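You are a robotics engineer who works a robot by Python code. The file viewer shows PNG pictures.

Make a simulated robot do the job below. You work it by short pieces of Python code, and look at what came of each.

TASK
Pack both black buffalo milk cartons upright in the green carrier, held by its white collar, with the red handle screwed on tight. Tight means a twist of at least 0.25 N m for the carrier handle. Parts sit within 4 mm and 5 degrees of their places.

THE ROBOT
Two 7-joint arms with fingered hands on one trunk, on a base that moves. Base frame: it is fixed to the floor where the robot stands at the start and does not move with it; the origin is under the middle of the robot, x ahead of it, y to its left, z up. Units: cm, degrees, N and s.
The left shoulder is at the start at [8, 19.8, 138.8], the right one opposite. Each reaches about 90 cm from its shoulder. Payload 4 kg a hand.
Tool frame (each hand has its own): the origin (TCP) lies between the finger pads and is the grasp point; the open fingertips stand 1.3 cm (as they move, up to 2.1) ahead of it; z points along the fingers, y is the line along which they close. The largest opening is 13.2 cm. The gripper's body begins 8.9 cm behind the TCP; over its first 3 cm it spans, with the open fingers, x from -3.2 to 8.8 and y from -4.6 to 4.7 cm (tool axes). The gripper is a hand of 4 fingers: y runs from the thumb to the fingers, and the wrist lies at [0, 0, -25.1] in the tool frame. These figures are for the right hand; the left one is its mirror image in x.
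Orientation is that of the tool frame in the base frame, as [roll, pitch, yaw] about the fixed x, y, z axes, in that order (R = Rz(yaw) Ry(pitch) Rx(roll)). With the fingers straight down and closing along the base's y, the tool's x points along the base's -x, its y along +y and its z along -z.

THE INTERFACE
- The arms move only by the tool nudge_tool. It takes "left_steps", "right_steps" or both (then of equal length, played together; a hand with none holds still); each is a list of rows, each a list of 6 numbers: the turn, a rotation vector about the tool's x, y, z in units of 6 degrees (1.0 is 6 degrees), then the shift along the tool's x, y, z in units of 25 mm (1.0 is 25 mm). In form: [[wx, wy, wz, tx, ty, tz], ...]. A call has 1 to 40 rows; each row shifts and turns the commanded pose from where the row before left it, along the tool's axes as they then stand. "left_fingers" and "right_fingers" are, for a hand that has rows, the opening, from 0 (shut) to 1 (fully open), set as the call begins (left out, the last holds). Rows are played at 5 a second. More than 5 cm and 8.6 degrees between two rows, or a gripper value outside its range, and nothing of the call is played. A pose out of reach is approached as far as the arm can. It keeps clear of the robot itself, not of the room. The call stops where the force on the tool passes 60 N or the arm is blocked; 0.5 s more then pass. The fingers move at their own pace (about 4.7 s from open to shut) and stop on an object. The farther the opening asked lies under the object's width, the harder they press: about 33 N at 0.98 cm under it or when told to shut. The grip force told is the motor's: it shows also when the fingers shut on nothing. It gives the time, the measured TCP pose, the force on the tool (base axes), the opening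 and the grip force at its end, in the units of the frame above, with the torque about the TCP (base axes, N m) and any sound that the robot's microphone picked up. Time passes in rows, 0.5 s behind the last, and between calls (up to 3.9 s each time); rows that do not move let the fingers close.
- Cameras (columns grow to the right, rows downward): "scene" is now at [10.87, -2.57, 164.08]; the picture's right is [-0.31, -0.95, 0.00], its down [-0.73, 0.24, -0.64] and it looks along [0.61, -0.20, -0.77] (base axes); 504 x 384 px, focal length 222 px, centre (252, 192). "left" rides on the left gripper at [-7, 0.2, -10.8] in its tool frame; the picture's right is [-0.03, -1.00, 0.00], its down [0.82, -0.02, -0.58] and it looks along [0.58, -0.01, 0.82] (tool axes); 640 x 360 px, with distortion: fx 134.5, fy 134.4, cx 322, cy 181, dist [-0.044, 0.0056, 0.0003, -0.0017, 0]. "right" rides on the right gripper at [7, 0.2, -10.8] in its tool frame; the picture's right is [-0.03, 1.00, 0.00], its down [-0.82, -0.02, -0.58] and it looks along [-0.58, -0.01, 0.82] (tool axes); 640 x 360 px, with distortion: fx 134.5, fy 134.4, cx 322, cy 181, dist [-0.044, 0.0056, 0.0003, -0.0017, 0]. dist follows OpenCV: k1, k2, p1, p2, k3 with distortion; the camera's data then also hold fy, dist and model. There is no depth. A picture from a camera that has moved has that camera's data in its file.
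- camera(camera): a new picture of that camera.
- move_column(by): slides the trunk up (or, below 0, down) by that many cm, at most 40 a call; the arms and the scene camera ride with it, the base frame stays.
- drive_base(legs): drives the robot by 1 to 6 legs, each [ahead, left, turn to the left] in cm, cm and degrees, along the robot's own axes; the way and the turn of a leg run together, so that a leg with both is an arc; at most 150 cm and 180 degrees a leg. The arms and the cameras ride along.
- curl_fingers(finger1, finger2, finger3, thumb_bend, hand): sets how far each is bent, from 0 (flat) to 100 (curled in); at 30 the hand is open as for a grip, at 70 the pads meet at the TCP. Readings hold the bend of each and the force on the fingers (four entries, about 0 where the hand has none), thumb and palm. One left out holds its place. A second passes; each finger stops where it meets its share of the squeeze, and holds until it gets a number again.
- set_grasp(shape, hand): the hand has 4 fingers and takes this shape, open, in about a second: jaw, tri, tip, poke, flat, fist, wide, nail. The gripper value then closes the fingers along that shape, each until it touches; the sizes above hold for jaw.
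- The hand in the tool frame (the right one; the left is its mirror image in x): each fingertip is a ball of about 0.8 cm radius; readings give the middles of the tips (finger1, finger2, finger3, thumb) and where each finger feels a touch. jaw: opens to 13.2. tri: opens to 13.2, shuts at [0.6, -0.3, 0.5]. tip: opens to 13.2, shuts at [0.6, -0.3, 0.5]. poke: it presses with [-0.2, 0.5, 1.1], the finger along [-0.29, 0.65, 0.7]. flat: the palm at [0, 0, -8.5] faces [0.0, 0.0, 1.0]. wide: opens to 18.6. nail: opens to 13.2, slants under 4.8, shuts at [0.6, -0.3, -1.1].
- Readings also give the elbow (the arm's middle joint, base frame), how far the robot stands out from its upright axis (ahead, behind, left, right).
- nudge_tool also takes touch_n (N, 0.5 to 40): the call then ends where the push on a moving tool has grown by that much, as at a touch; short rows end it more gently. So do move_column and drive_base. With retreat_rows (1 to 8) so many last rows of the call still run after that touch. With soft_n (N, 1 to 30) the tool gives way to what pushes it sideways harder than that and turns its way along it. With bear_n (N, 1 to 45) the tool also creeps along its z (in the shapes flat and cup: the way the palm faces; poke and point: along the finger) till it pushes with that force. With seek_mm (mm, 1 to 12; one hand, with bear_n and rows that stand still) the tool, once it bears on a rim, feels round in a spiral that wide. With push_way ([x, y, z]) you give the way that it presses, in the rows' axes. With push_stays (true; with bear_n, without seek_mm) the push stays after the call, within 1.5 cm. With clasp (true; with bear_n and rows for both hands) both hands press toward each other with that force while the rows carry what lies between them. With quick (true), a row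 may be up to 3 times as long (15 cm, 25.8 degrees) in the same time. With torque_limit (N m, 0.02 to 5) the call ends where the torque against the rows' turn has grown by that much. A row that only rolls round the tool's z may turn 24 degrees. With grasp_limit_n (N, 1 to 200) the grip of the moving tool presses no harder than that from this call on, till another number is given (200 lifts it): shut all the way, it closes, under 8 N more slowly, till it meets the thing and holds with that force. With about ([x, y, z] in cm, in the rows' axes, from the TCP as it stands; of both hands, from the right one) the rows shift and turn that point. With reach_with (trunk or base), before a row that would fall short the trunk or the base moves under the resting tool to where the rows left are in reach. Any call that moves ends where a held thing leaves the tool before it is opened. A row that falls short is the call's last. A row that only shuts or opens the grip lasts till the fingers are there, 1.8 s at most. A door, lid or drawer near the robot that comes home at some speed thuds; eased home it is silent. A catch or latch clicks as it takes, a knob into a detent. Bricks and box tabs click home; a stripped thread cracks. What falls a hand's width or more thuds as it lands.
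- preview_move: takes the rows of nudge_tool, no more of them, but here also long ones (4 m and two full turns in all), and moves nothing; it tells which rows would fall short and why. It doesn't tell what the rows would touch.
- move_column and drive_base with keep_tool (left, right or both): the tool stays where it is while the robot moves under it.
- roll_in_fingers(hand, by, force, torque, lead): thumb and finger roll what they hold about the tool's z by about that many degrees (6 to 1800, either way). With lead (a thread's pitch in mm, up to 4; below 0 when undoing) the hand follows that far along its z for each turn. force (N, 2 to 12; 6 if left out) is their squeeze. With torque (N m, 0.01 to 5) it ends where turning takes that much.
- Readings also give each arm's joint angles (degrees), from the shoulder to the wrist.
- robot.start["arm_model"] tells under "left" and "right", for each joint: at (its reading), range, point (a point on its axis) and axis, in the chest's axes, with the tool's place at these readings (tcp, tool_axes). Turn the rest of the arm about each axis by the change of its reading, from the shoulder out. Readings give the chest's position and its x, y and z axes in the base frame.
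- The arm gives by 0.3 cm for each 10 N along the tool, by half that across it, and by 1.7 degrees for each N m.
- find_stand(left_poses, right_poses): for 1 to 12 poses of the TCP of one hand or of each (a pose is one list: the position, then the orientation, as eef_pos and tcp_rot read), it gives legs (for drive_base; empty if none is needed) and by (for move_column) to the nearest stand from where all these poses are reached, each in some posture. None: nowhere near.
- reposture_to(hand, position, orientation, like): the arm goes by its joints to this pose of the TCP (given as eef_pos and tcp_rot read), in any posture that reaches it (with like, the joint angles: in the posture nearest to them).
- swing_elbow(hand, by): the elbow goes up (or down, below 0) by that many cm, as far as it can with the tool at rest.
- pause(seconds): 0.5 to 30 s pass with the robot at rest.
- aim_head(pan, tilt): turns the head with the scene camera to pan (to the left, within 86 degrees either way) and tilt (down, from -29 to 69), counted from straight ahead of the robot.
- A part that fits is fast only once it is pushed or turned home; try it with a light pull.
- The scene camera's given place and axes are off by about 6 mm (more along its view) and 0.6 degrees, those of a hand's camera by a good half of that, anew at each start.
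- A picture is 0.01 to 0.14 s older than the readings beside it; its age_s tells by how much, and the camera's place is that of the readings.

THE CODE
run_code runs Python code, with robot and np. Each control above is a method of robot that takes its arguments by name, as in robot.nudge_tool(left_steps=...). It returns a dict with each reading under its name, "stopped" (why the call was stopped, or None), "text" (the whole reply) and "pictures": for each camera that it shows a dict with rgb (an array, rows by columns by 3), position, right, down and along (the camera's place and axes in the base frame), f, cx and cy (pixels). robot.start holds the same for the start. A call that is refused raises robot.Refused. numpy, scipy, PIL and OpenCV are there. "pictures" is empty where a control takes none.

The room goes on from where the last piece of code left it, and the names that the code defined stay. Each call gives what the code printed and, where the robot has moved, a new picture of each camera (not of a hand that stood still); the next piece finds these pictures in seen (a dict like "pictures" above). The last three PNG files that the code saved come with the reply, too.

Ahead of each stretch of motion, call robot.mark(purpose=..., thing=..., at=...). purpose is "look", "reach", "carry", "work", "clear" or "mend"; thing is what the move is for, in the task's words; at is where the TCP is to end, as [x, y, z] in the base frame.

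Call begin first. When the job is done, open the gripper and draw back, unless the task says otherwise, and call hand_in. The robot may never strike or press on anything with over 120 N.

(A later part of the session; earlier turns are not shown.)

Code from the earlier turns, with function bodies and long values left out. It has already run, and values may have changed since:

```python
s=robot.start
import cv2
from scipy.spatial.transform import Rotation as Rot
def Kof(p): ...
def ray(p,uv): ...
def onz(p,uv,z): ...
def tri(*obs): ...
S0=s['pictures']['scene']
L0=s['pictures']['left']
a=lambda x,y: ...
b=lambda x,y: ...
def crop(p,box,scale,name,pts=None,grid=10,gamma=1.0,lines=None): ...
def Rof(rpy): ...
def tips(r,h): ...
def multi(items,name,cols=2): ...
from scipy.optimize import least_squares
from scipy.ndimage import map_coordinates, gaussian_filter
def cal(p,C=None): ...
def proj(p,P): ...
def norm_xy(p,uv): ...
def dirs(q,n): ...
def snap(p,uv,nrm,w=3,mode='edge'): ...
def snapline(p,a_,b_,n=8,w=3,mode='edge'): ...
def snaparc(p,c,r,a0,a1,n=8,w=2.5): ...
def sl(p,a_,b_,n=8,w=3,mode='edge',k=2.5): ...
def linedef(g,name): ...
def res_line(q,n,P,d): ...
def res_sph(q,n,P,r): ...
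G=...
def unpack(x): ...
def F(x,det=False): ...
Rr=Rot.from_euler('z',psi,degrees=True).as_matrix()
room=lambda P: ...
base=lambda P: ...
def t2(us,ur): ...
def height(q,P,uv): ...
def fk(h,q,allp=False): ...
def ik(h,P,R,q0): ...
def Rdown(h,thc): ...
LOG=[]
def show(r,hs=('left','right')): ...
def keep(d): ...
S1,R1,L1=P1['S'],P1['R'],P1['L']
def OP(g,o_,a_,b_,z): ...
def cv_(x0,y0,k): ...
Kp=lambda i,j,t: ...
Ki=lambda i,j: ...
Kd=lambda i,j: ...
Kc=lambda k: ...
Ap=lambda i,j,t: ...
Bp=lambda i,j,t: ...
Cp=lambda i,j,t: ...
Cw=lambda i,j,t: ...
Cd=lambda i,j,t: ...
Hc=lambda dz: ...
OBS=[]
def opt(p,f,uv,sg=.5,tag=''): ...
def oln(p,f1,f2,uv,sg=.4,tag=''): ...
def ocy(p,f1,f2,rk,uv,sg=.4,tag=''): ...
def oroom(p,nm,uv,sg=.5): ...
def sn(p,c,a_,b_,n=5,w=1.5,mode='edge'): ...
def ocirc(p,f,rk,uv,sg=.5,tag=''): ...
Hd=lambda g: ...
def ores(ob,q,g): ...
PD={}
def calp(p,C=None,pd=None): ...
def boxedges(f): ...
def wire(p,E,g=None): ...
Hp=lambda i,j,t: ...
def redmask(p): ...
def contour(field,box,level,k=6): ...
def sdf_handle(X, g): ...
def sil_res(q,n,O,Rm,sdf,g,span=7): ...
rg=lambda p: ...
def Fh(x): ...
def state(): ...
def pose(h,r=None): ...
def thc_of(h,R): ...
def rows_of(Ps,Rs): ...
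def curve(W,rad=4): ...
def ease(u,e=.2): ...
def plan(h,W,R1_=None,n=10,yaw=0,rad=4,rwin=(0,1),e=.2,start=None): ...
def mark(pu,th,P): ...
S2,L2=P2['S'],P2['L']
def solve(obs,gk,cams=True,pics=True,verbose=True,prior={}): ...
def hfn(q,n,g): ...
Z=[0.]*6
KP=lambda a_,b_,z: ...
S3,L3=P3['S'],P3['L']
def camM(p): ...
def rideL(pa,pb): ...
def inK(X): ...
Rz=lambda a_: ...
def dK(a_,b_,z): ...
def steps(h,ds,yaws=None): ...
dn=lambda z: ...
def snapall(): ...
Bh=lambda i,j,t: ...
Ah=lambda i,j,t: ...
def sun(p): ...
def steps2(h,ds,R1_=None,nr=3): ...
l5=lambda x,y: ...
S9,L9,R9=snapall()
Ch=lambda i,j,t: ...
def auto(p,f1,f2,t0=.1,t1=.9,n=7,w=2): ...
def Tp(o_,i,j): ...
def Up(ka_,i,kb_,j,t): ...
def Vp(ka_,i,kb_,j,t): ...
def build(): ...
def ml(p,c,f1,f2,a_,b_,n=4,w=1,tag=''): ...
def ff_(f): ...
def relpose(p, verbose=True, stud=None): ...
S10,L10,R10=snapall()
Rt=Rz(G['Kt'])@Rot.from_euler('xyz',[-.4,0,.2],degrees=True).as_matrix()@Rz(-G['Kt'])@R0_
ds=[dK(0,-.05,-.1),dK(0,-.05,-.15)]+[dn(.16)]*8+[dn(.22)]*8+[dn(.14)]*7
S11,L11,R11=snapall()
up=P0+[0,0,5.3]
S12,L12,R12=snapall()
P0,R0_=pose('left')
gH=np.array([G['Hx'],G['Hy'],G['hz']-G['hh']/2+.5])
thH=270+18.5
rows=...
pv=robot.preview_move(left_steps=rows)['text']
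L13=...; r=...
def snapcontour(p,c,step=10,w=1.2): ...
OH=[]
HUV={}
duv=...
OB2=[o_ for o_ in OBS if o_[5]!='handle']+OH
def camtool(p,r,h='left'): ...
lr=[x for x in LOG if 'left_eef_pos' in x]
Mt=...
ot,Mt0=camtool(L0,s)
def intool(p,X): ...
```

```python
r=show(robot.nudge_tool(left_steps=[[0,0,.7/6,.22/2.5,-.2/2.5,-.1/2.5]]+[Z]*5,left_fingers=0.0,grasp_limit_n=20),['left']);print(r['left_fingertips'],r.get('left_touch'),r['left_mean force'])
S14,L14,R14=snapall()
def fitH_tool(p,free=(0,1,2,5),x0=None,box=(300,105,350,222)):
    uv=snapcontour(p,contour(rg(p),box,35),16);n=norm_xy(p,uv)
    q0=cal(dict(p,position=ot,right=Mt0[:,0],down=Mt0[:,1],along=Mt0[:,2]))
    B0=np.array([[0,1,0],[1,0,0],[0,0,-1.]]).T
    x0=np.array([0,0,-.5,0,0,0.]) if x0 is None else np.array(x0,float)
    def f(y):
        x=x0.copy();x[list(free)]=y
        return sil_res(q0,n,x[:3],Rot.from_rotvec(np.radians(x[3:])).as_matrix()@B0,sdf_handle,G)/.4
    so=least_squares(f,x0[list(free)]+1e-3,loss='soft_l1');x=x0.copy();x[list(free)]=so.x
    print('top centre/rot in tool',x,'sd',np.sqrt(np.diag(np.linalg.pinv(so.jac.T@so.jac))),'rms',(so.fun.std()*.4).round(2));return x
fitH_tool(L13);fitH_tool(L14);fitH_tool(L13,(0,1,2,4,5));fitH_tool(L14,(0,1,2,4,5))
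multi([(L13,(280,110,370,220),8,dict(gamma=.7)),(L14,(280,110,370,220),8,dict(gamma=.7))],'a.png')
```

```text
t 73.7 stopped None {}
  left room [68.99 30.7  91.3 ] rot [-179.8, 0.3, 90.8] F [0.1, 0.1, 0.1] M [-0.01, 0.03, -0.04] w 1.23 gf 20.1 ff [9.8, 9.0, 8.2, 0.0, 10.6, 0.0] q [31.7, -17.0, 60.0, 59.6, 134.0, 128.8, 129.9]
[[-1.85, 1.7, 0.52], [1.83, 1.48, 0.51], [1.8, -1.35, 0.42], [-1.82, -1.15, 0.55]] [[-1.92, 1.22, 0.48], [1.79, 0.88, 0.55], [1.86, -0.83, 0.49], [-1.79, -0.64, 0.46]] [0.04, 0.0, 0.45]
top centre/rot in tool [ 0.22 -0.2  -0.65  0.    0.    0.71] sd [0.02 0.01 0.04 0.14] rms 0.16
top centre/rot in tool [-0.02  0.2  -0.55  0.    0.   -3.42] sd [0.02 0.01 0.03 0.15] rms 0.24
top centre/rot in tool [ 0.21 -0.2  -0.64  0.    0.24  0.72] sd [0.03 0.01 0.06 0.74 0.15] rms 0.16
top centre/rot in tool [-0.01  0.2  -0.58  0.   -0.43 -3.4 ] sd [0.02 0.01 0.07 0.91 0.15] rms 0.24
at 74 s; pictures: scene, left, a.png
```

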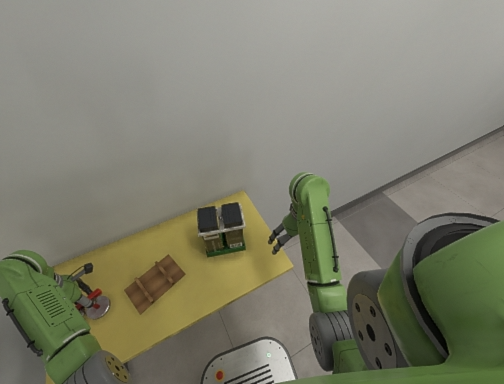

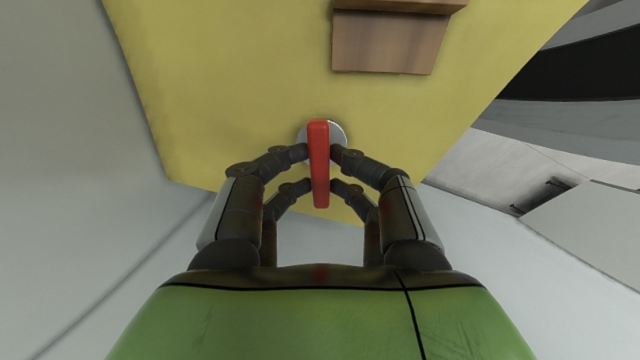

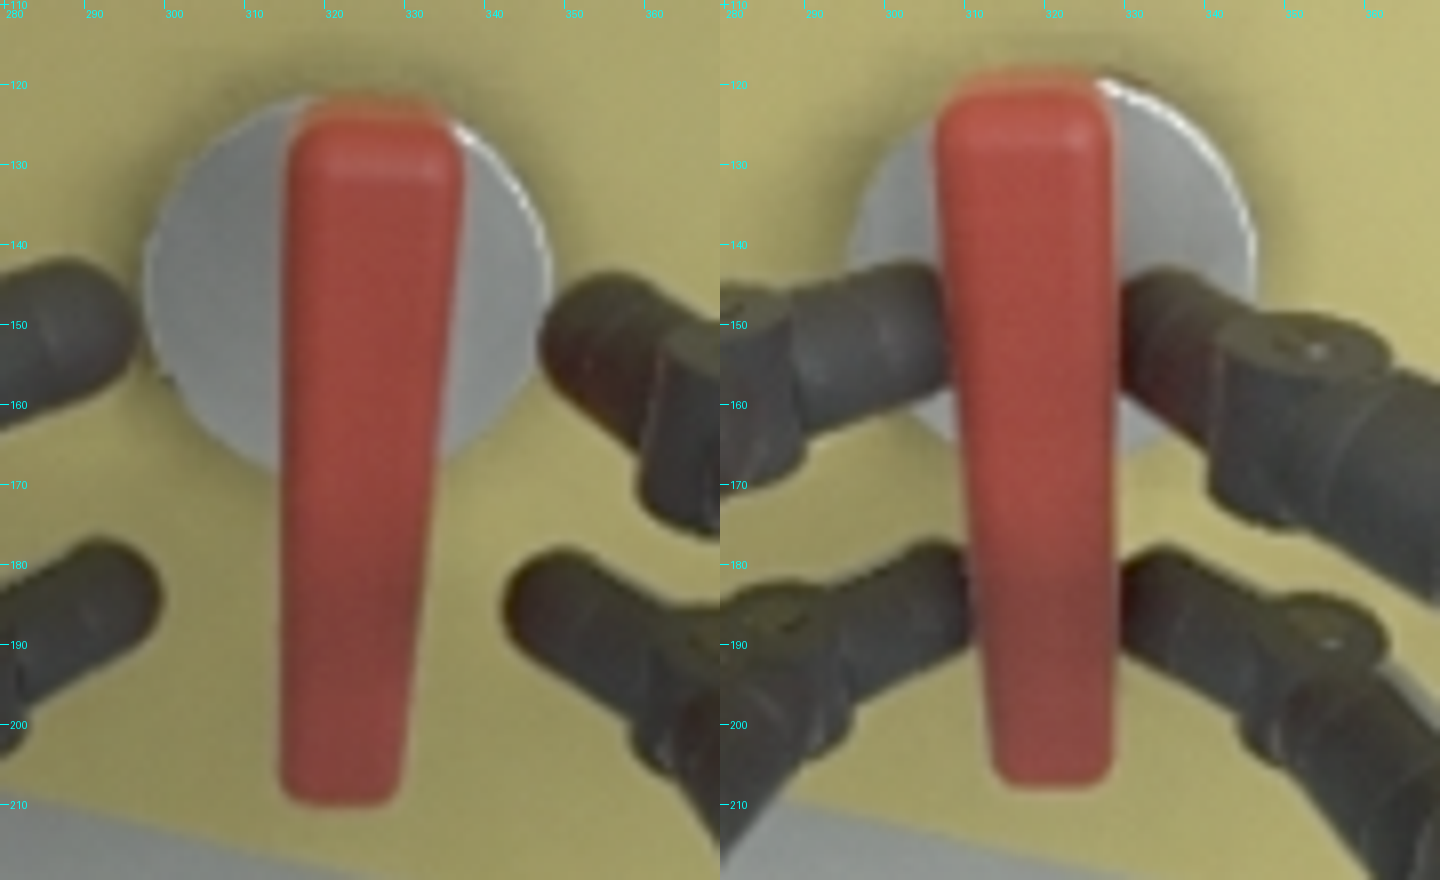

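```python
P0,R0_=pose('left');thS=262
W=[P0+[0,0,13],[69.5,12,113],KP(0,3,112.9),KP(0,0,112.2)]
rows,Ps,Rs=plan('left',W,Rdown('left',thS),n=30,yaw=thS-thc_of('left',R0_)%360,rad=[5,8,3],rwin=(.3,.8),e=.36)
pv=robot.preview_move(left_steps=rows)['text'];print(pv)
if 'every row' in pv:
    mark('carry','red handle',W[-1])
    r=show(robot.nudge_tool(left_steps=rows));print(r['left_fingertips'],inK(r['left_eef_pos']),r['chest position'],[v for k,v in r.items() if 'allow' in k])
    S15,L15,R15=snapall()
    crop(L15,(260,70,380,225),8,'a.png',gamma=.6)
    crop(R15,(410,220,640,360),6.5,'b.png',gamma=.7)
    multi([(S15,(185,170,255,265),10,dict(gamma=.6,grid=5)),(S15,(65,270,135,330),10,dict(gamma=.7,grid=5))],'c.png')
```

```text
plan left len 60.1 maxstep 3.13 cm 2.0 deg
left hand would fall short: row 12, 13, 14, 15, 16 (row 12: joint 3, 6 at its end (1 is at the shoulder); short by 1.1 cm and 1.0 degrees; another posture of the arm reaches the last pose; with reach_with the robot looks for a place from which the rows are in reach)
left fingertips at the last pose, as now bent (base frame): [[63.3, -38.1, 111.5], [64.6, -34.8, 111.5], [62.0, -33.5, 111.5], [60.7, -36.9, 111.5]]
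at 74 s; pictures: scene
```

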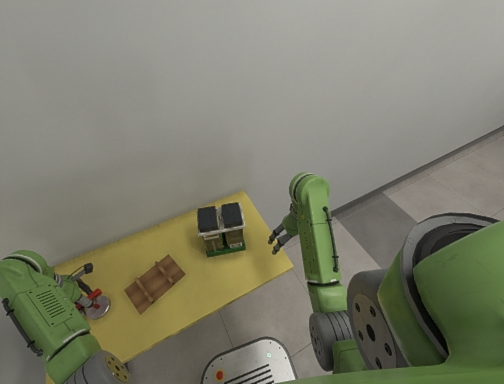

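```python
W=[P0+[0,0,10],[76.5,2,112.3],KP(.3,4,112.9),KP(0,0,112.2)]
rows,Ps,Rs=plan('left',W,Rdown('left',thS),n=30,yaw=thS-thc_of('left',R0_)%360,rad=[4,6,3],rwin=(.3,.8),e=.36)
print([tuple(inK(base(P))[1:].round(1).tolist()) for P in Ps[14:]])
pv=robot.preview_move(left_steps=rows)['text'];print(pv)
if 'every row' in pv:
    mark('carry','red handle',W[-1])
    r=show(robot.nudge_tool(left_steps=rows));print(r['left_fingertips'],inK(r['left_eef_pos']),r['chest position'],[v for k,v in r.items() if 'allow' in k])
    S15,L15,R15=snapall()
    crop(L15,(260,70,380,225),8,'a.png',gamma=.6)
    crop(R15,(410,220,640,360),6.5,'b.png',gamma=.7)
    multi([(S15,(185,170,255,265),10,dict(gamma=.6,grid=5)),(S15,(65,270,135,330),10,dict(gamma=.7,grid=5))],'c.png')
```

```text
plan left len 58.8 maxstep 3.06 cm 2.0 deg
[(30.0, 107.3), (27.5, 108.4), (25.1, 109.4), (22.6, 110.5), (19.9, 111.4), (17.0, 112.1), (14.1, 112.4), (11.4, 112.6), (9.0, 112.7), (6.9, 112.8), (5.0, 112.8), (3.5, 112.7), (2.2, 112.6), (1.3, 112.4), (0.6, 112.3), (0.1, 112.2), (-0.0, 112.2)]
every row is in reach
left fingertips at the last pose, as now bent (base frame): [[63.3, -38.1, 111.5], [64.7, -34.8, 111.6], [62.0, -33.6, 111.5], [60.7, -36.9, 111.5]]
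t 80.2 stopped None {}
  left room [ 70.26 -15.78 111.98] rot [179.9, 0.0, 64.3] F [1.1, 1.2, -0.7] M [-0.01, 0.04, -0.03] w 1.23 gf 19.7 ff [19.3, 17.2, 15.7, 0.0, 20.9, 0.0] q [-30.0, 13.4, 73.1, 32.1, 104.7, 165.0, 135.9]
  right room [ 53.76 -34.13  98.68] rot [180.0, -0.1, 153.0] F [0.8, 1.5, 0.6] M [0.02, 0.01, 0.0] w 13.21 gf 0.1 ff [0.0, 0.0, 0.1, 0.0, 0.0, 0.1] q [11.6, -34.7, 63.8, 88.7, 106.9, 162.7, 5.4]
[[-1.76, 1.6, 0.52], [1.73, 1.49, 0.52], [1.87, -1.41, 0.35], [-1.74, -1.11, 0.42]] [ -0.31  -0.38 111.98] [19.38, -8.45, 139.49] [[330.0, -30.0]]
at 80 s; pictures: scene, left, a.png, b.png, c.png
```

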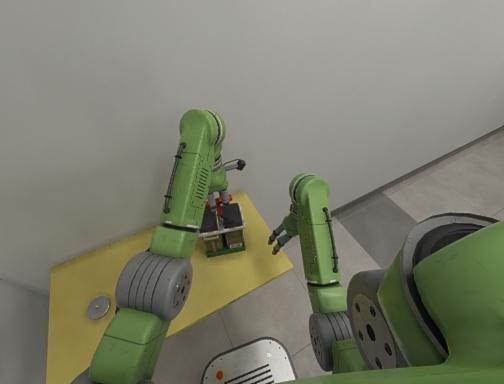

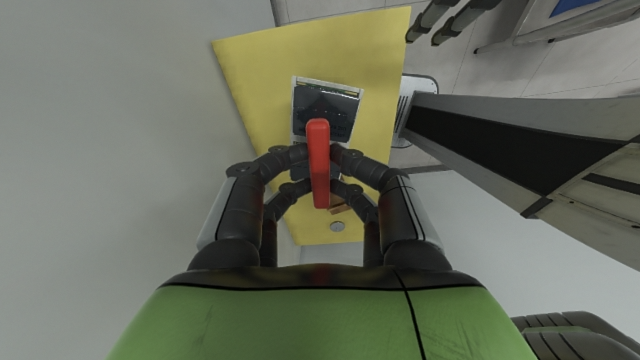

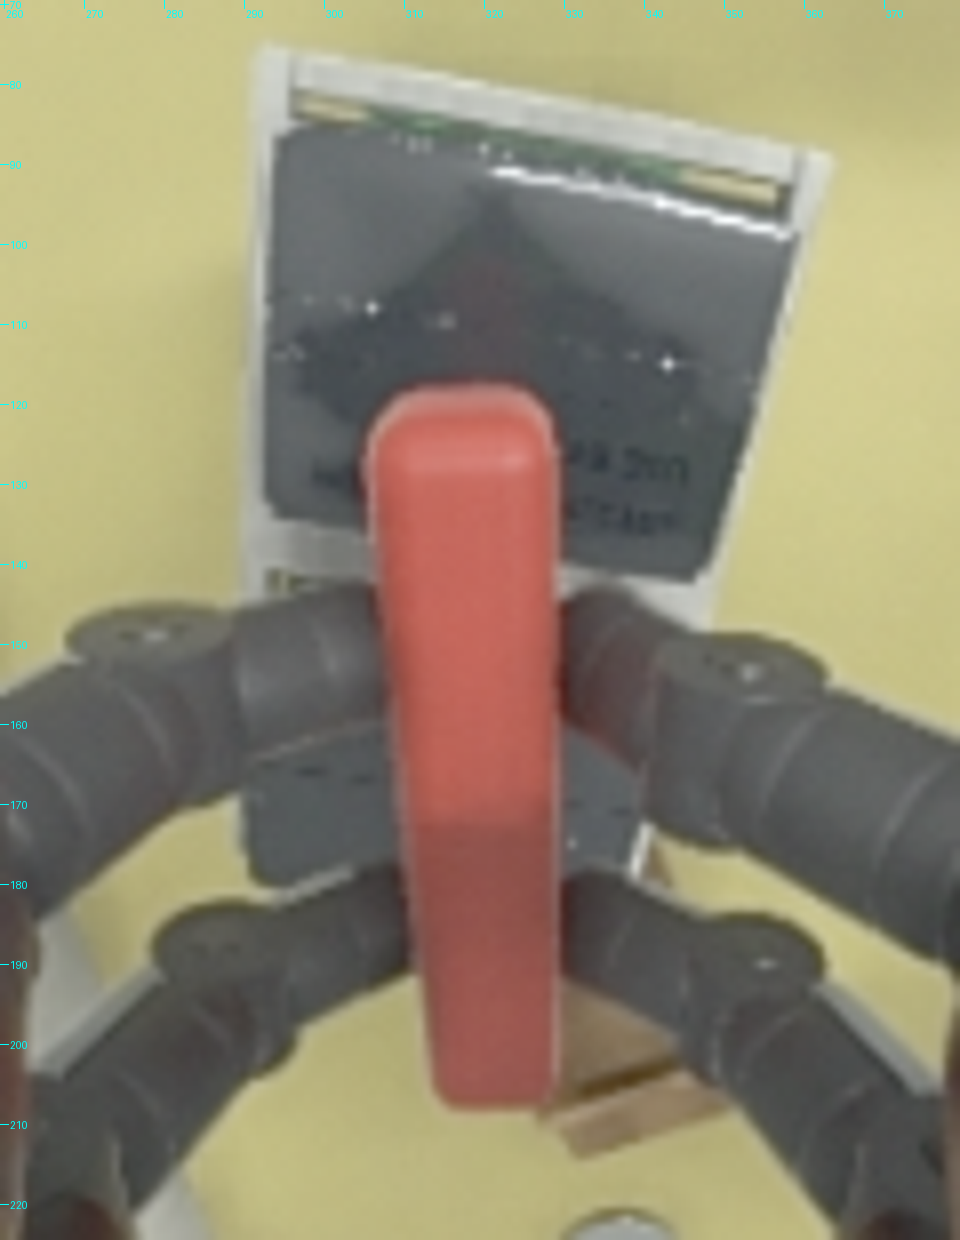

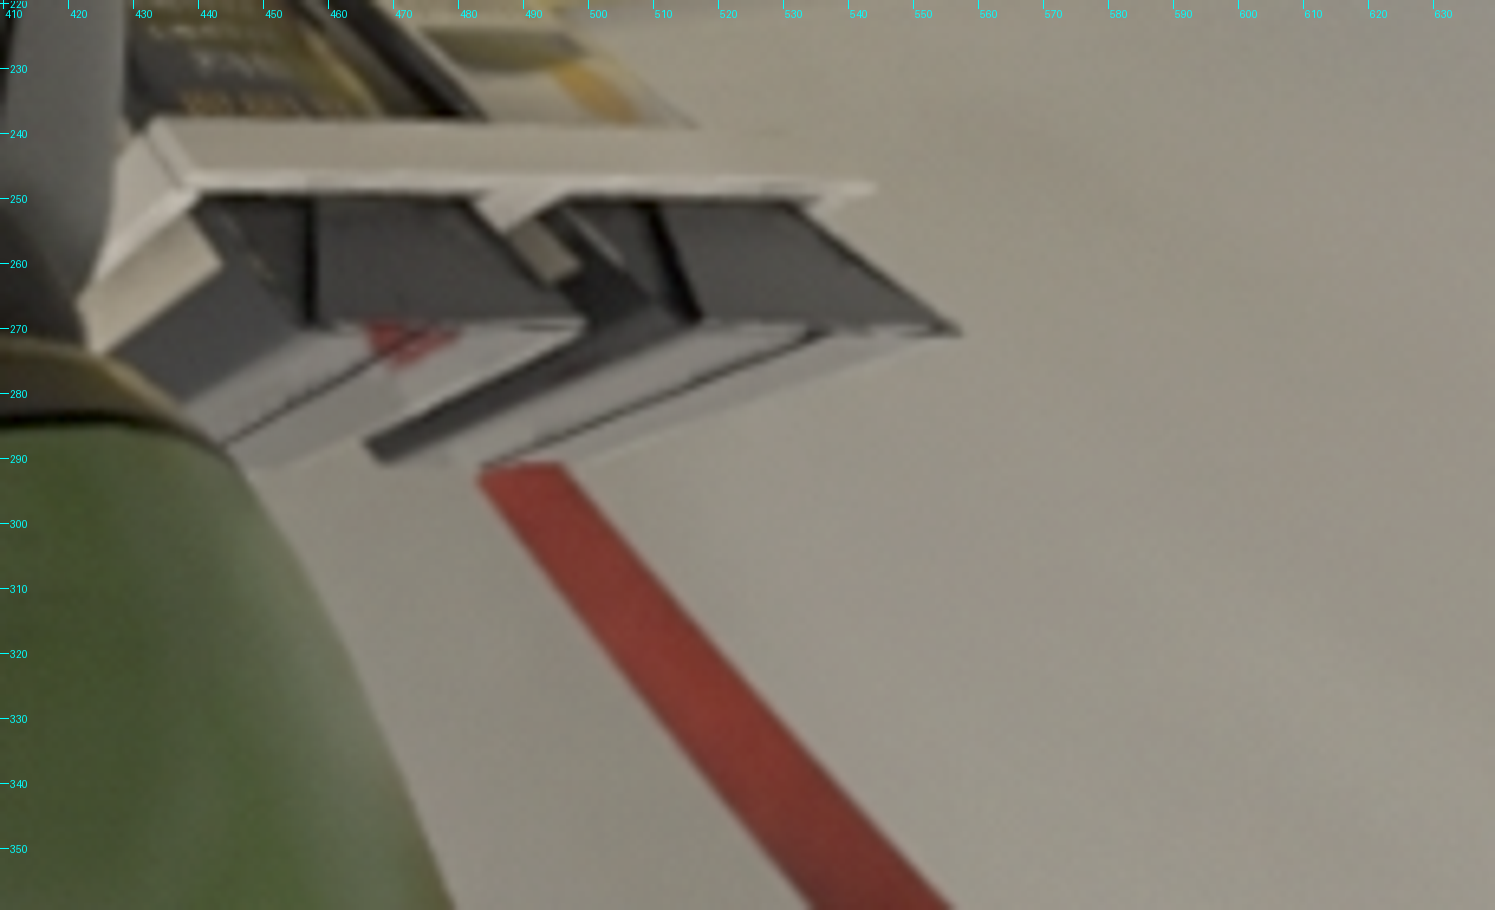

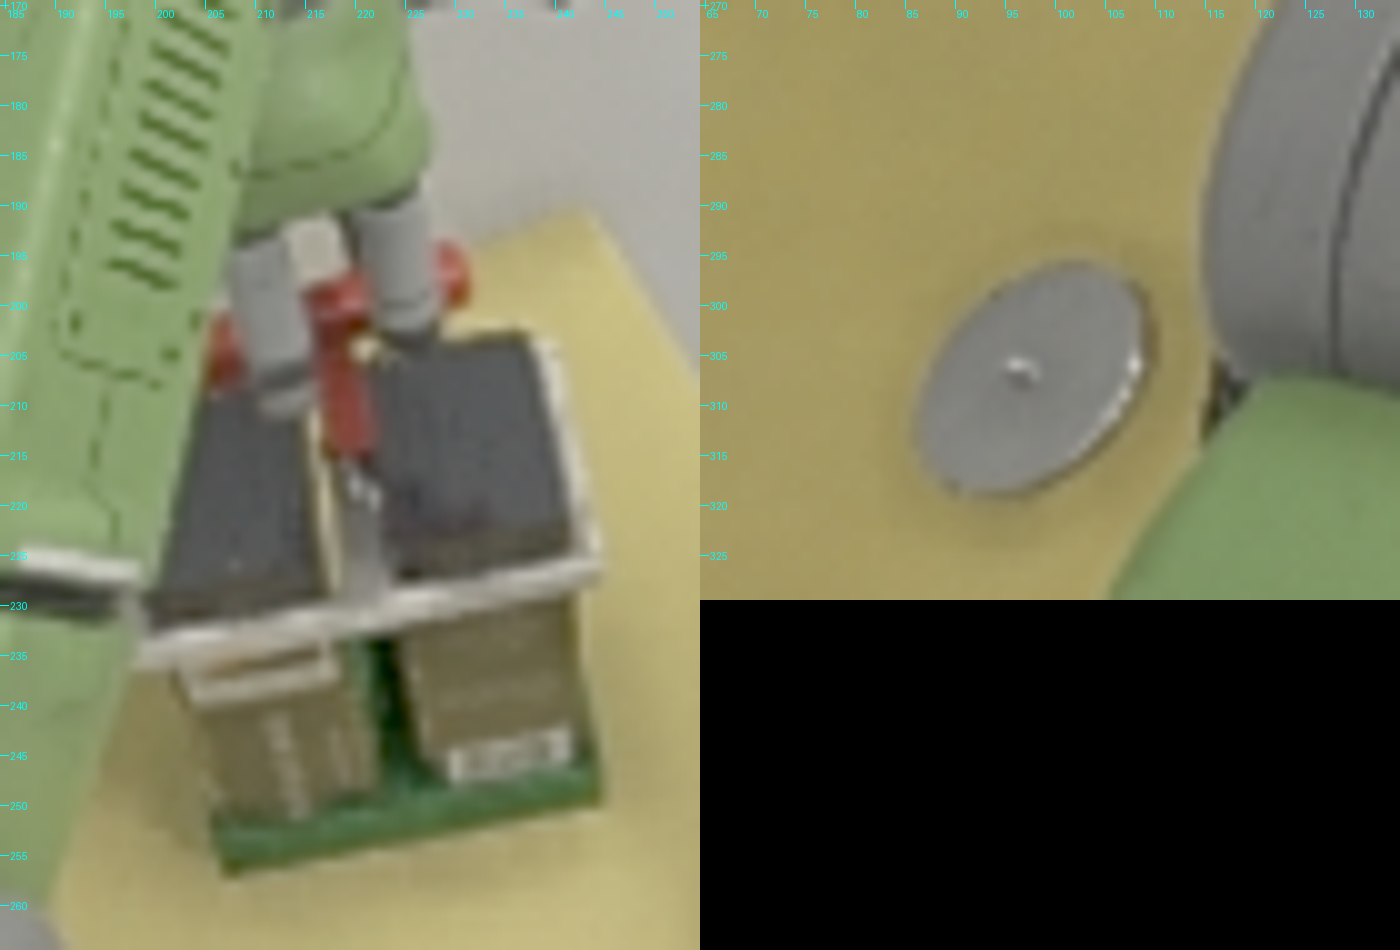

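```python
c12=cv_(240,70,7);c15=cv_(260,70,8);r15=cv_(410,220,6.5);s15=cv_(185,170,10)
G.update(ux=0,uy=0,uz=101.8,ut=0,ur=0,up=0,Uth=1.1)
O5=[];UV={}
def ml(p,c,f1,f2,a_,b_,n=4,w=1,tag='',sg=.4):
    uv=sn(p,c,a_,b_,n,w);O5.append((p,'ln',(f1,f2),norm_xy(p,uv),sg,tag));UV.setdefault(id(p),[]).append(uv)
def mp(p,f,uv,sg=.5,tag=''): O5.append((p,'pt',f,np.array(uv),sg,tag))
U=lambda i,j,t:Up('Ua',i,'Ub',j,t)
mp(L12,Kc('sz'),c12(574,603),.5,'stud')
ml(L12,c12,U(1,-1,1),U(1,1,1),(259,50),(312,590),6,tag='cs');ml(L12,c12,U(-1,-1,1),U(-1,1,1),(932,90),(835,590),6,tag='cs');ml(L12,c12,U(-1,-1,1),U(1,-1,1),(320,26),(880,57),6,tag='ce')
ml(L12,c12,Tp('b',-1,1),Tp('b',1,1),(360,558),(800,567),6,tag='Bin');ml(L12,c12,Tp('b',1,-1),Tp('b',1,1),(278,160),(318,520),tag='Bs');ml(L12,c12,Tp('b',-1,-1),Tp('b',-1,1),(905,200),(840,530),tag='Bs')
ml(L12,c12,Tp('a',-1,1),Tp('a',1,1),(390,931),(600,936),tag='Aout');ml(L12,c12,Tp('a',1,-1),Tp('a',1,1),(342,740),(361,900),tag='As');ml(L12,c12,Tp('a',-1,-1),Tp('a',-1,1),(797,740),(769,900),tag='As')
ml(L15,c15,U(1,-1,1),U(1,1,1),(254,80),(240,560),6,tag='cs');ml(L15,c15,U(-1,-1,1),U(-1,1,1),(828,190),(720,600),6,tag='cs');ml(L15,c15,U(-1,-1,1),U(1,-1,1),(310,51),(780,142),6,tag='ce')
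ml(L15,c15,Tp('b',-1,1),Tp('b',1,1),(290,519),(345,528),3,tag='Bin');ml(L15,c15,Tp('b',-1,1),Tp('b',1,1),(585,564),(675,578),3,tag='Bin')
ml(L15,c15,Tp('b',1,-1),Tp('b',1,1),(274,170),(264,480),tag='Bs');ml(L15,c15,Tp('b',-1,-1),Tp('b',-1,1),(790,270),(713,540),tag='Bs');ml(L15,c15,Tp('a',1,-1),Tp('a',1,1),(248,815),(248,855),2,tag='As')
ml(R15,r15,U(-1,-1,0),U(-1,1,0),(190,117),(470,122),tag='cb');mp(R15,U(-1,-1,0),r15(156,116),1,'c');mp(R15,U(-1,1,1),r15(882,184),1.5,'c')
ml(R15,r15,Tp('b',-1,1),Tp('b',1,1),(550,345),(385,428),tag='Bin',sg=.6)
mp(R15,Up('Uwa',-1,'Ud',-1,1),r15(474,200),1.5,'bar');mp(R15,Up('Uwa',-1,'Ud',1,1),r15(562,198),1.5,'bar');O5.pop(-2)
# right camera: same picture as when the stud was seen?
def shift(pa,pb,box):
    x0,y0,x1,y1=box;g_=lambda p:cv2.GaussianBlur(p['rgb'][y0:y1,x0:x1].astype(np.float32).mean(2),(0,0),1)
    return cv2.findTransformECC(g_(pa),g_(pb),np.eye(2,3,dtype=np.float32),cv2.MOTION_TRANSLATION)[1][:,2]
print('R1->R15',[shift(R1,R15,bx) for bx in[(300,98,335,130),(326,225,362,252),(430,165,458,180),(476,150,498,192)]])
for p in(R1,R15): print(snapline(p,(316,122),(336,228),3,2).round(1).tolist(),snapline(p,(325,109),(600,55),2,3).round(1).tolist())
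ks=['ba','bb','bt','aa','ab','ta','tz','ux','uy','uz','ut','ur','up']
solve(O5,ks,cams=False,prior=dict(ux=.04,uy=.04,ba=.1,bb=.1,aa=.1,ab=.1,ta=.05,tz=.1,uz=.15,ur=1,up=1))
```

```text
R1->R15 [array([0.11, 0.03], dtype=float32), array([0.15, 0.02], dtype=float32), array([0.17, 0.5 ], dtype=float32), array([-1.26,  1.18], dtype=float32)]
[[315.7, 122.1], [326.4, 174.9], [337.0, 227.8]] [[325.1, 109.6], [599.4, 52.2]]
[[315.6, 122.1], [326.4, 174.9], [336.9, 227.8]] [[325.2, 110.2], [599.5, 52.4]]
pic offsets [('L', array([-0.03, -0.05, -0.04, -0.1 ,  0.21, -0.05])), ('L', array([-0.08,  0.  ,  0.03,  0.02,  0.21,  0.02])), ('R', array([ 0.09, -0.04, -0.06,  0.01, -0.19,  0.06]))]
ba=-0.00(0.04) bb=-3.85(0.04) bt=0.23(0.34) aa=0.01(0.04) ab=3.99(0.07) ta=3.96(0.02) tz=103.99(0.07) ux=-0.02(0.04) uy=-0.02(0.03) uz=101.71(0.08) ut=0.13(0.25) ur=0.15(0.47) up=0.80(1.02)
9 L ln As [ 0.34 -0.08 -1.18 -0.08]
at 80 s; pictures: none, as the robot has not moved
```

```python
solve([o_ for o_ in OB2 if o_[0] is R1 and o_[5] in('K','stud','post','studr')],['rt'],cams=False,verbose=False)
for k in('position','right','down','along'): R15[k]=R1[k]
PD[id(R15)]=PD[id(R1)].copy()
O6=[]
for f,uv in[(Kp(-1,1,0),(222,878)),(Kp(-1,-1,0),(604,800)),(U(-1,-1,1),(602,562)),(Tp('b',1,-1),(531,330)),(Tp('b',1,1),(372,355))]: O6.append((S15,'pt',f,np.array(s15(*uv)),.5,'k'))
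solve(O6,['rt'],cams=False)
bar=snapcontour(L15,contour(rg(L15),(300,105,350,222),38),16)
stR=np.vstack([sn(R15,r15,(492,500),(800,890),10),sn(R15,r15,(578,482),(940,895),10),sn(R15,r15,(510,466),(545,461),2)])
stS=np.vstack([sn(S15,s15,(318,360),(327,440),4,1),sn(S15,s15,(362,375),(372,440),4,1)])
HO=[(L15,norm_xy(L15,bar),.4),(R15,norm_xy(R15,stR),.4),(S15,norm_xy(S15,stS),.5)]
def Hframe(x): return OP(G,'K',*x[:3]),Rr@Rz(G['Kt'])@Rot.from_euler('zxy',[x[5],x[3],x[4]],degrees=True).as_matrix()
def fitH(HO,x0):
    def f(x):
        g=dict(G,hr=x[6],hl=x[7]);O,Rm=Hframe(x)
        return np.concatenate([sil_res(calp(p),n,O,Rm,sdf_handle,g)/sg for p,n,sg in HO]+[[(x[3]-x0[3])/1.5,(x[4]-x0[4])/3,(x[7]-7.4)/.2]])
    so=least_squares(f,np.r_[x0,.65,7.4]+1e-3,loss='soft_l1');x=so.x;O,Rm=Hframe(x)
    print('x',x,'sd',np.sqrt(np.diag(np.linalg.pinv(so.jac.T@so.jac))),'rms',so.fun.std().round(2));print('stem bottom',inK(O-Rm[:,2]*x[7]),'bar centre',inK(O-Rm[:,2]))
    return x
xh=fitH(HO,[-.1,-.3,112.5,0,0,11]);O,Rm=Hframe(xh)
print('in tool: top',intool(L15,O),'bottom',intool(L15,O-Rm[:,2]*xh[7]))
fitH(HO[:2],[-.1,-.3,112.5,0,0,11]);fitH(HO[1:],[-.1,-.3,112.5,0,0,11])
ax=[(Kc('zt')(G),OP(G,'K',0,0,112))]
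multi([(R1,(420,210,570,360),5,dict(gamma=.7,lines=wire(R1,ax))),(R15,(420,210,570,360),5,dict(gamma=.7,lines=wire(R15,ax+boxedges(U)),pts=stR))],'a.png')
crop(S15,(195,185,250,260),14,'b.png',gamma=.6,lines=wire(S15,ax+boxedges(Kp)),pts=stS)
```

```text
pic offsets [('R', array([ 0.02,  0.  , -0.05,  0.03, -0.08, -0.01]))]
rt=0.80(20.00)
pic offsets [('S', array([-0.03,  0.01, -0.03, -0.  ,  0.01, -0.02]))]
rt=0.80(20.00)
4 S pt k [-1.33 -0.31]
x [ -0.13  -0.38 112.82  -0.87   0.3   11.45   0.69   7.59] sd [0.01 0.02 0.05 0.67 0.62 0.15 0.02 0.07] rms 0.69
stem bottom [ -0.17  -0.49 105.24] bar centre [ -0.14  -0.39 111.82]
in tool: top [-0.07  0.2  -0.76] bottom [-0.18  0.09  6.83]
x [ -0.1   -0.36 112.95  -3.52   2.7   11.28   0.68   7.7 ] sd [0.01 0.02 0.04 0.54 0.52 0.15 0.02 0.07] rms 0.63
stem bottom [ -0.46  -0.83 105.27] bar centre [ -0.15  -0.42 111.95]
x [ -0.02  -0.33 112.63   0.04   0.53 125.05   0.69   7.45] sd [0.14 0.14 0.22 1.26 1.31 4.29 0.02 0.21] rms 0.38
stem bottom [ -0.09  -0.33 105.19] bar centre [ -0.03  -0.33 111.63]
at 80 s; pictures: a.png, b.png
```

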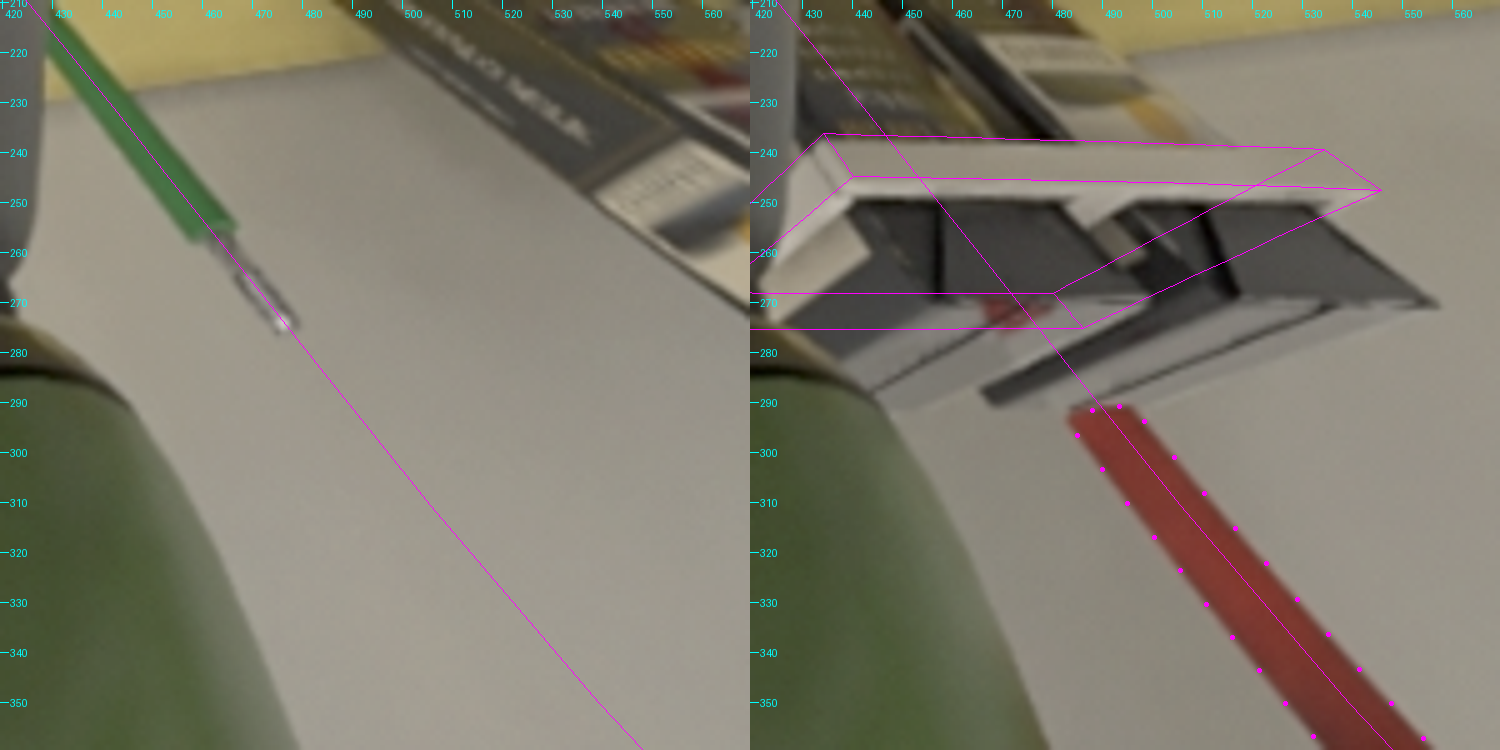

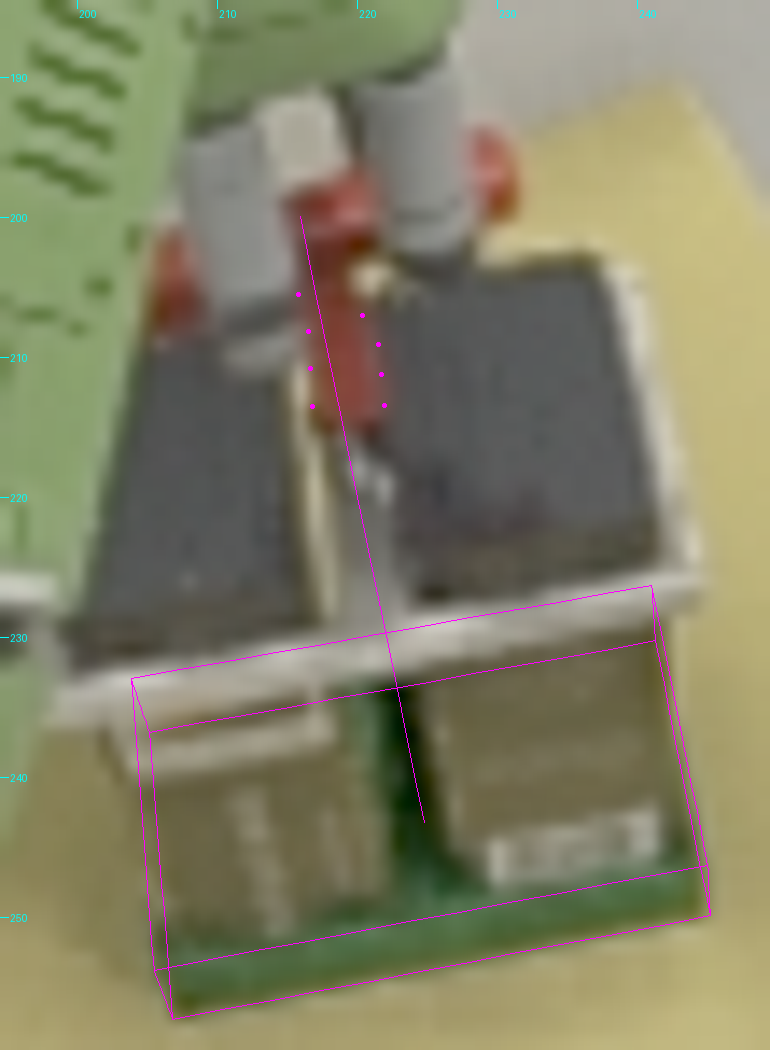

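```python
mark('carry','red handle',KP(-.15,0,109.7))
r=show(robot.nudge_tool(left_steps=steps2('left',[dK(.04,.14,-.25),dK(.05,.16,-.45),dK(.02,.08,-.35),dn(.15)])),['left']);print(inK(r['left_eef_pos']))
S16,L16,R16=snapall()
def camfit(p,ref,segs):
    PD[id(p)]=PD[id(ref)].copy()
    for w in(2.5,1.2):
        O4=[];uvs=[]
        for f1,f2,t0,t1,n in segs: uv=auto(p,f1,f2,t0,t1,n,w);O4.append((p,'ln',(f1,f2),norm_xy(p,uv),.4,'e'));uvs.append(uv)
        solve(O4,['rt'],cams=False,verbose=w<2)
    return np.vstack(uvs)
segs=[(U(-1,-1,1),U(1,-1,1),.15,.85,6),(Tp('b',-1,1),Tp('b',1,1),.07,.2,3),(Tp('b',-1,1),Tp('b',1,1),.85,.93,3),(Tp('b',1,-1),Tp('b',1,1),.15,.9,6),(Tp('b',-1,-1),Tp('b',-1,1),.2,.9,6),(Tp('a',1,-1),Tp('a',1,1),.65,.85,2)]
uv=camfit(L16,L15,segs)
t=rideL(L15,L16);print('bar centre',inK(t(O-Rm[:,2])),'bottom moved by',inK(t(O-Rm[:,2]*7.5))-inK(O-Rm[:,2]*7.5))
print('R shift',[shift(R1,R16,bx) for bx in[(300,98,335,130),(326,225,362,252)]],shift(R15,R16,(425,232,470,285)))
def fixR(p):
    for k in('position','right','down','along'): p[k]=R1[k]
    PD[id(p)]=PD[id(R1)].copy()
fixR(R16)
def stemlat(p,zs=(105.3,106,107,108,109)):
    q=calp(p);c=OP(G,'K',0,0,0);d=(c-q['position'])*[1,1,0];d/=np.linalg.norm(d);lat=np.array([-d[1],d[0],0]);out=[]
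    img=p['rgb'].astype(float)
    for z in zs:
        t=np.arange(-1.6,1.6,.01);pr=0
        for dz in np.linspace(-.25,.25,7):
            uv=proj(q,c+[0,0,z+dz]+t[:,None]*lat);pr=pr+map_coordinates(img[...,0]-img[...,1],[uv[:,1],uv[:,0]],order=1,mode='nearest')/7
        m=t[pr>(pr.max()+pr.min())/2];out.append((z,round(float(m.mean()),2),round(float(m.max()-m.min()),2)))
    return out
print(stemlat(R15,(106,107,108,109,110)));print(stemlat(R16))
multi([(L16,(260,70,380,225),5,dict(gamma=.6,pts=uv)),(R16,(420,210,570,360),5,dict(gamma=.7,lines=wire(R16,ax)))],'a.png')
crop(S16,(195,185,250,260),14,'b.png',gamma=.6,lines=wire(S16,ax+boxedges(Kp)))
```

```text
t 82.2 stopped None {}
  left room [ 70.52 -15.35 110.87] rot [179.9, 0.1, 64.3] F [0.9, 0.5, -0.6] M [0.02, 0.02, 0.0] w 1.23 gf 19.8 ff [19.3, 17.1, 15.7, 0.0, 20.9, 0.1] q [-29.4, 11.5, 74.1, 30.9, 111.9, 157.2, 142.6]
[ -0.17   0.1  110.87]
pic offsets [('L', array([-0.05, -0.07, -0.01, -0.12,  0.12, -0.  ]))]
rt=0.80(20.00)
pic offsets [('L', array([-0.05, -0.07, -0.01, -0.13,  0.12, -0.02]))]
rt=0.80(20.00)
3 L ln e [-0.19 -0.28 -0.54  0.14  1.11  1.12]
bar centre [ -0.04   0.11 110.62] bottom moved by [ 0.1   0.49 -1.2 ]
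R shift [array([-0.41,  0.17], dtype=float32), array([-0.03, -0.04], dtype=float32)] [ 0.01 -0.01]
[(106, -0.15, 1.34), (107, -0.16, 1.32), (108, -0.15, 1.3), (109, -0.16, 1.31), (110, -0.34, 1.2)]
[(105.3, 0.05, 1.29), (106, 0.05, 1.27), (107, 0.05, 1.28), (108, 0.08, 1.29), (109, 0.09, 1.26)]
at 82 s; pictures: scene, left, a.png, b.png
```

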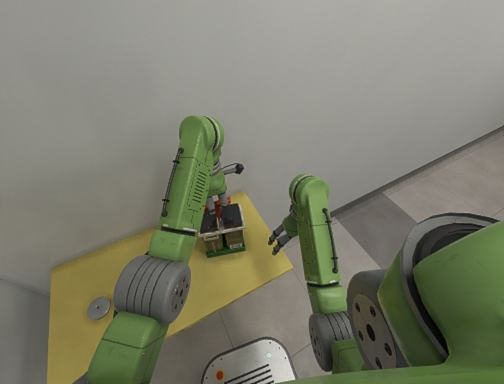

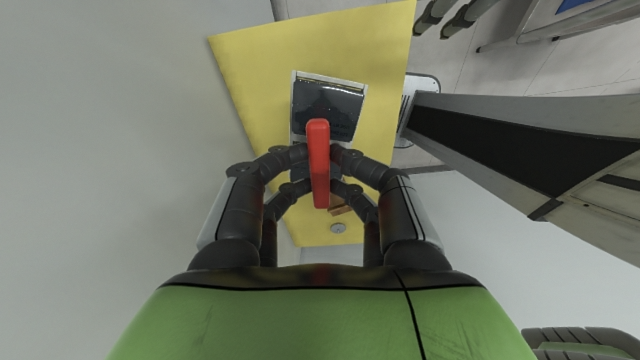

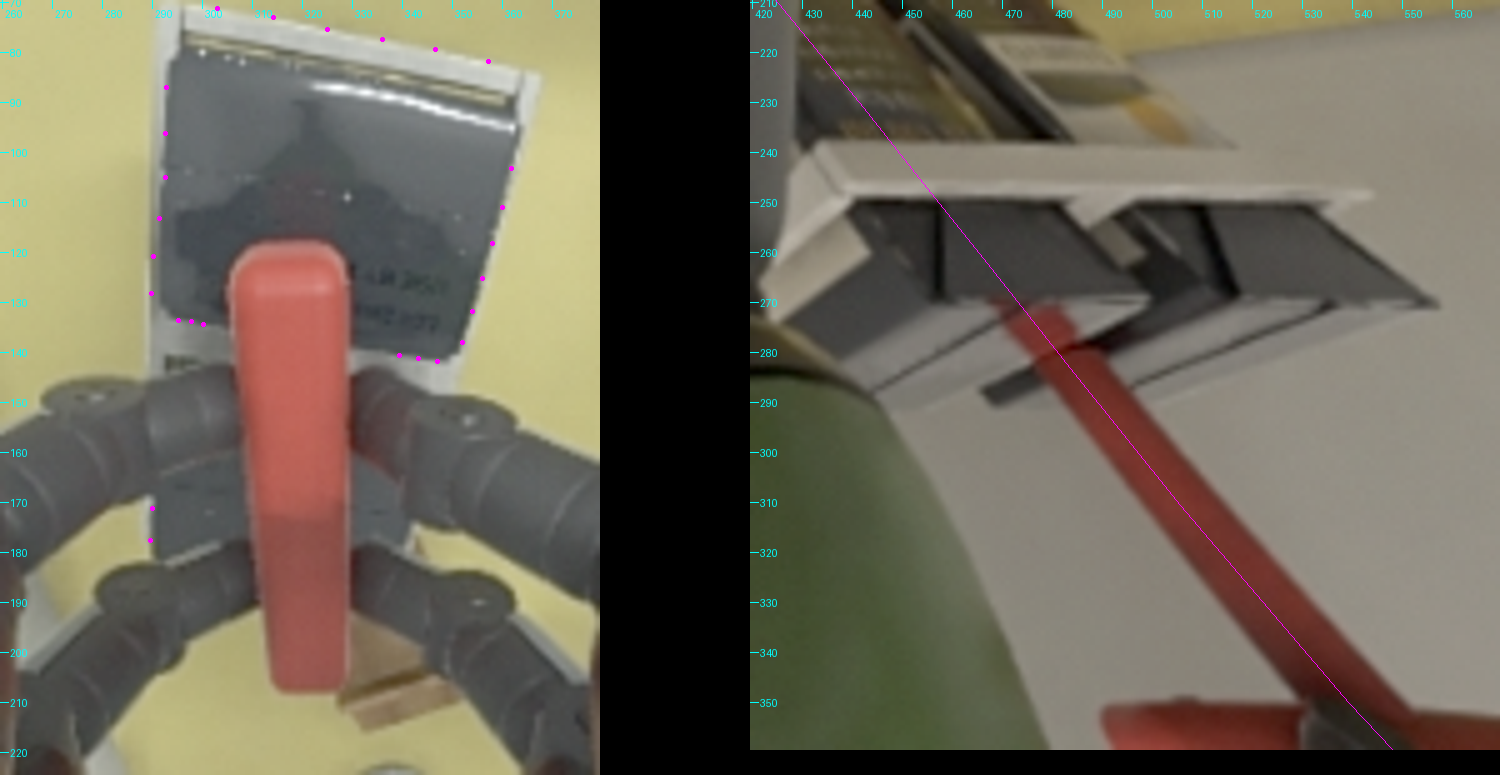

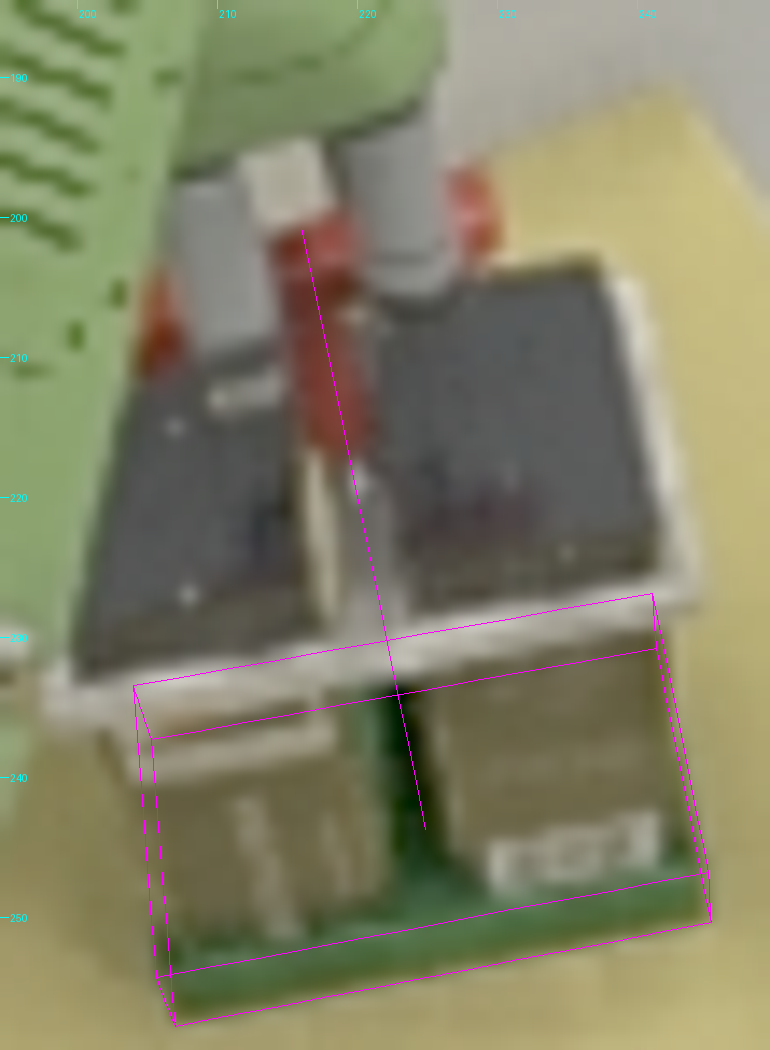

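```python
ds=[dK(0,-.04,-.1),dK(0,-.04,-.14)]+[dn(.12)]*15
r=show(robot.nudge_tool(left_steps=steps2('left',ds),touch_n=4),['left']);print(inK(r['left_eef_pos']),r['left_fingertips'])
S17,L17,R17=snapall()
uv=camfit(L17,L16,segs)
t=rideL(L15,L17);print('bar centre',inK(t(O-Rm[:,2])),'bottom',inK(t(O-Rm[:,2]*7.59)))
fixR(R17);print(shift(R15,R17,(425,232,470,265)),stemlat(R17,(105,106,107,108)))
multi([(L17,(260,60,380,215),5,dict(gamma=.6,pts=uv)),(R17,(420,210,570,360),5,dict(gamma=.7,lines=wire(R17,ax)))],'a.png')
crop(S17,(195,185,250,260),14,'b.png',gamma=.6)
```

```text
t 85.9 stopped stopped in row 16 (left hand): the force on the tool changed by as much as was asked; the commanded pose now lies on the row's line, as far along as the tool got {}
  left room [ 70.51 -15.33 109.06] rot [179.9, 0.0, 64.3] F [0.1, -2.8, -1.3] M [-0.01, -0.02, -0.04] w 1.25 gf 19.8 ff [20.4, 17.9, 15.9, 0.0, 21.4, 0.0] q [-29.5, 10.6, 70.4, 34.8, 113.7, 155.2, 144.4]
[ -0.19   0.11 109.06] [[-1.89, 1.61, 0.38], [1.74, 1.4, 0.38], [1.87, -1.41, 0.35], [-1.91, -1.11, 0.6]]
pic offsets [('L', array([ 0.03,  0.03, -0.2 , -0.08,  0.03, -0.01]))]
rt=0.80(20.00)
pic offsets [('L', array([ 0.03,  0.03, -0.19, -0.09,  0.03, -0.02]))]
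rt=0.80(20.00)
5 L ln e [0.49 1.05]
bar centre [ -0.01   0.03 108.88] bottom [ -0.05  -0.09 102.3 ]
[ 0.55 -0.1 ] [(105, 0.02, 1.29), (106, 0.05, 1.25), (107, 0.05, 1.27), (108, 0.32, 3.12)]
at 86 s; pictures: scene, left, a.png, b.png
```

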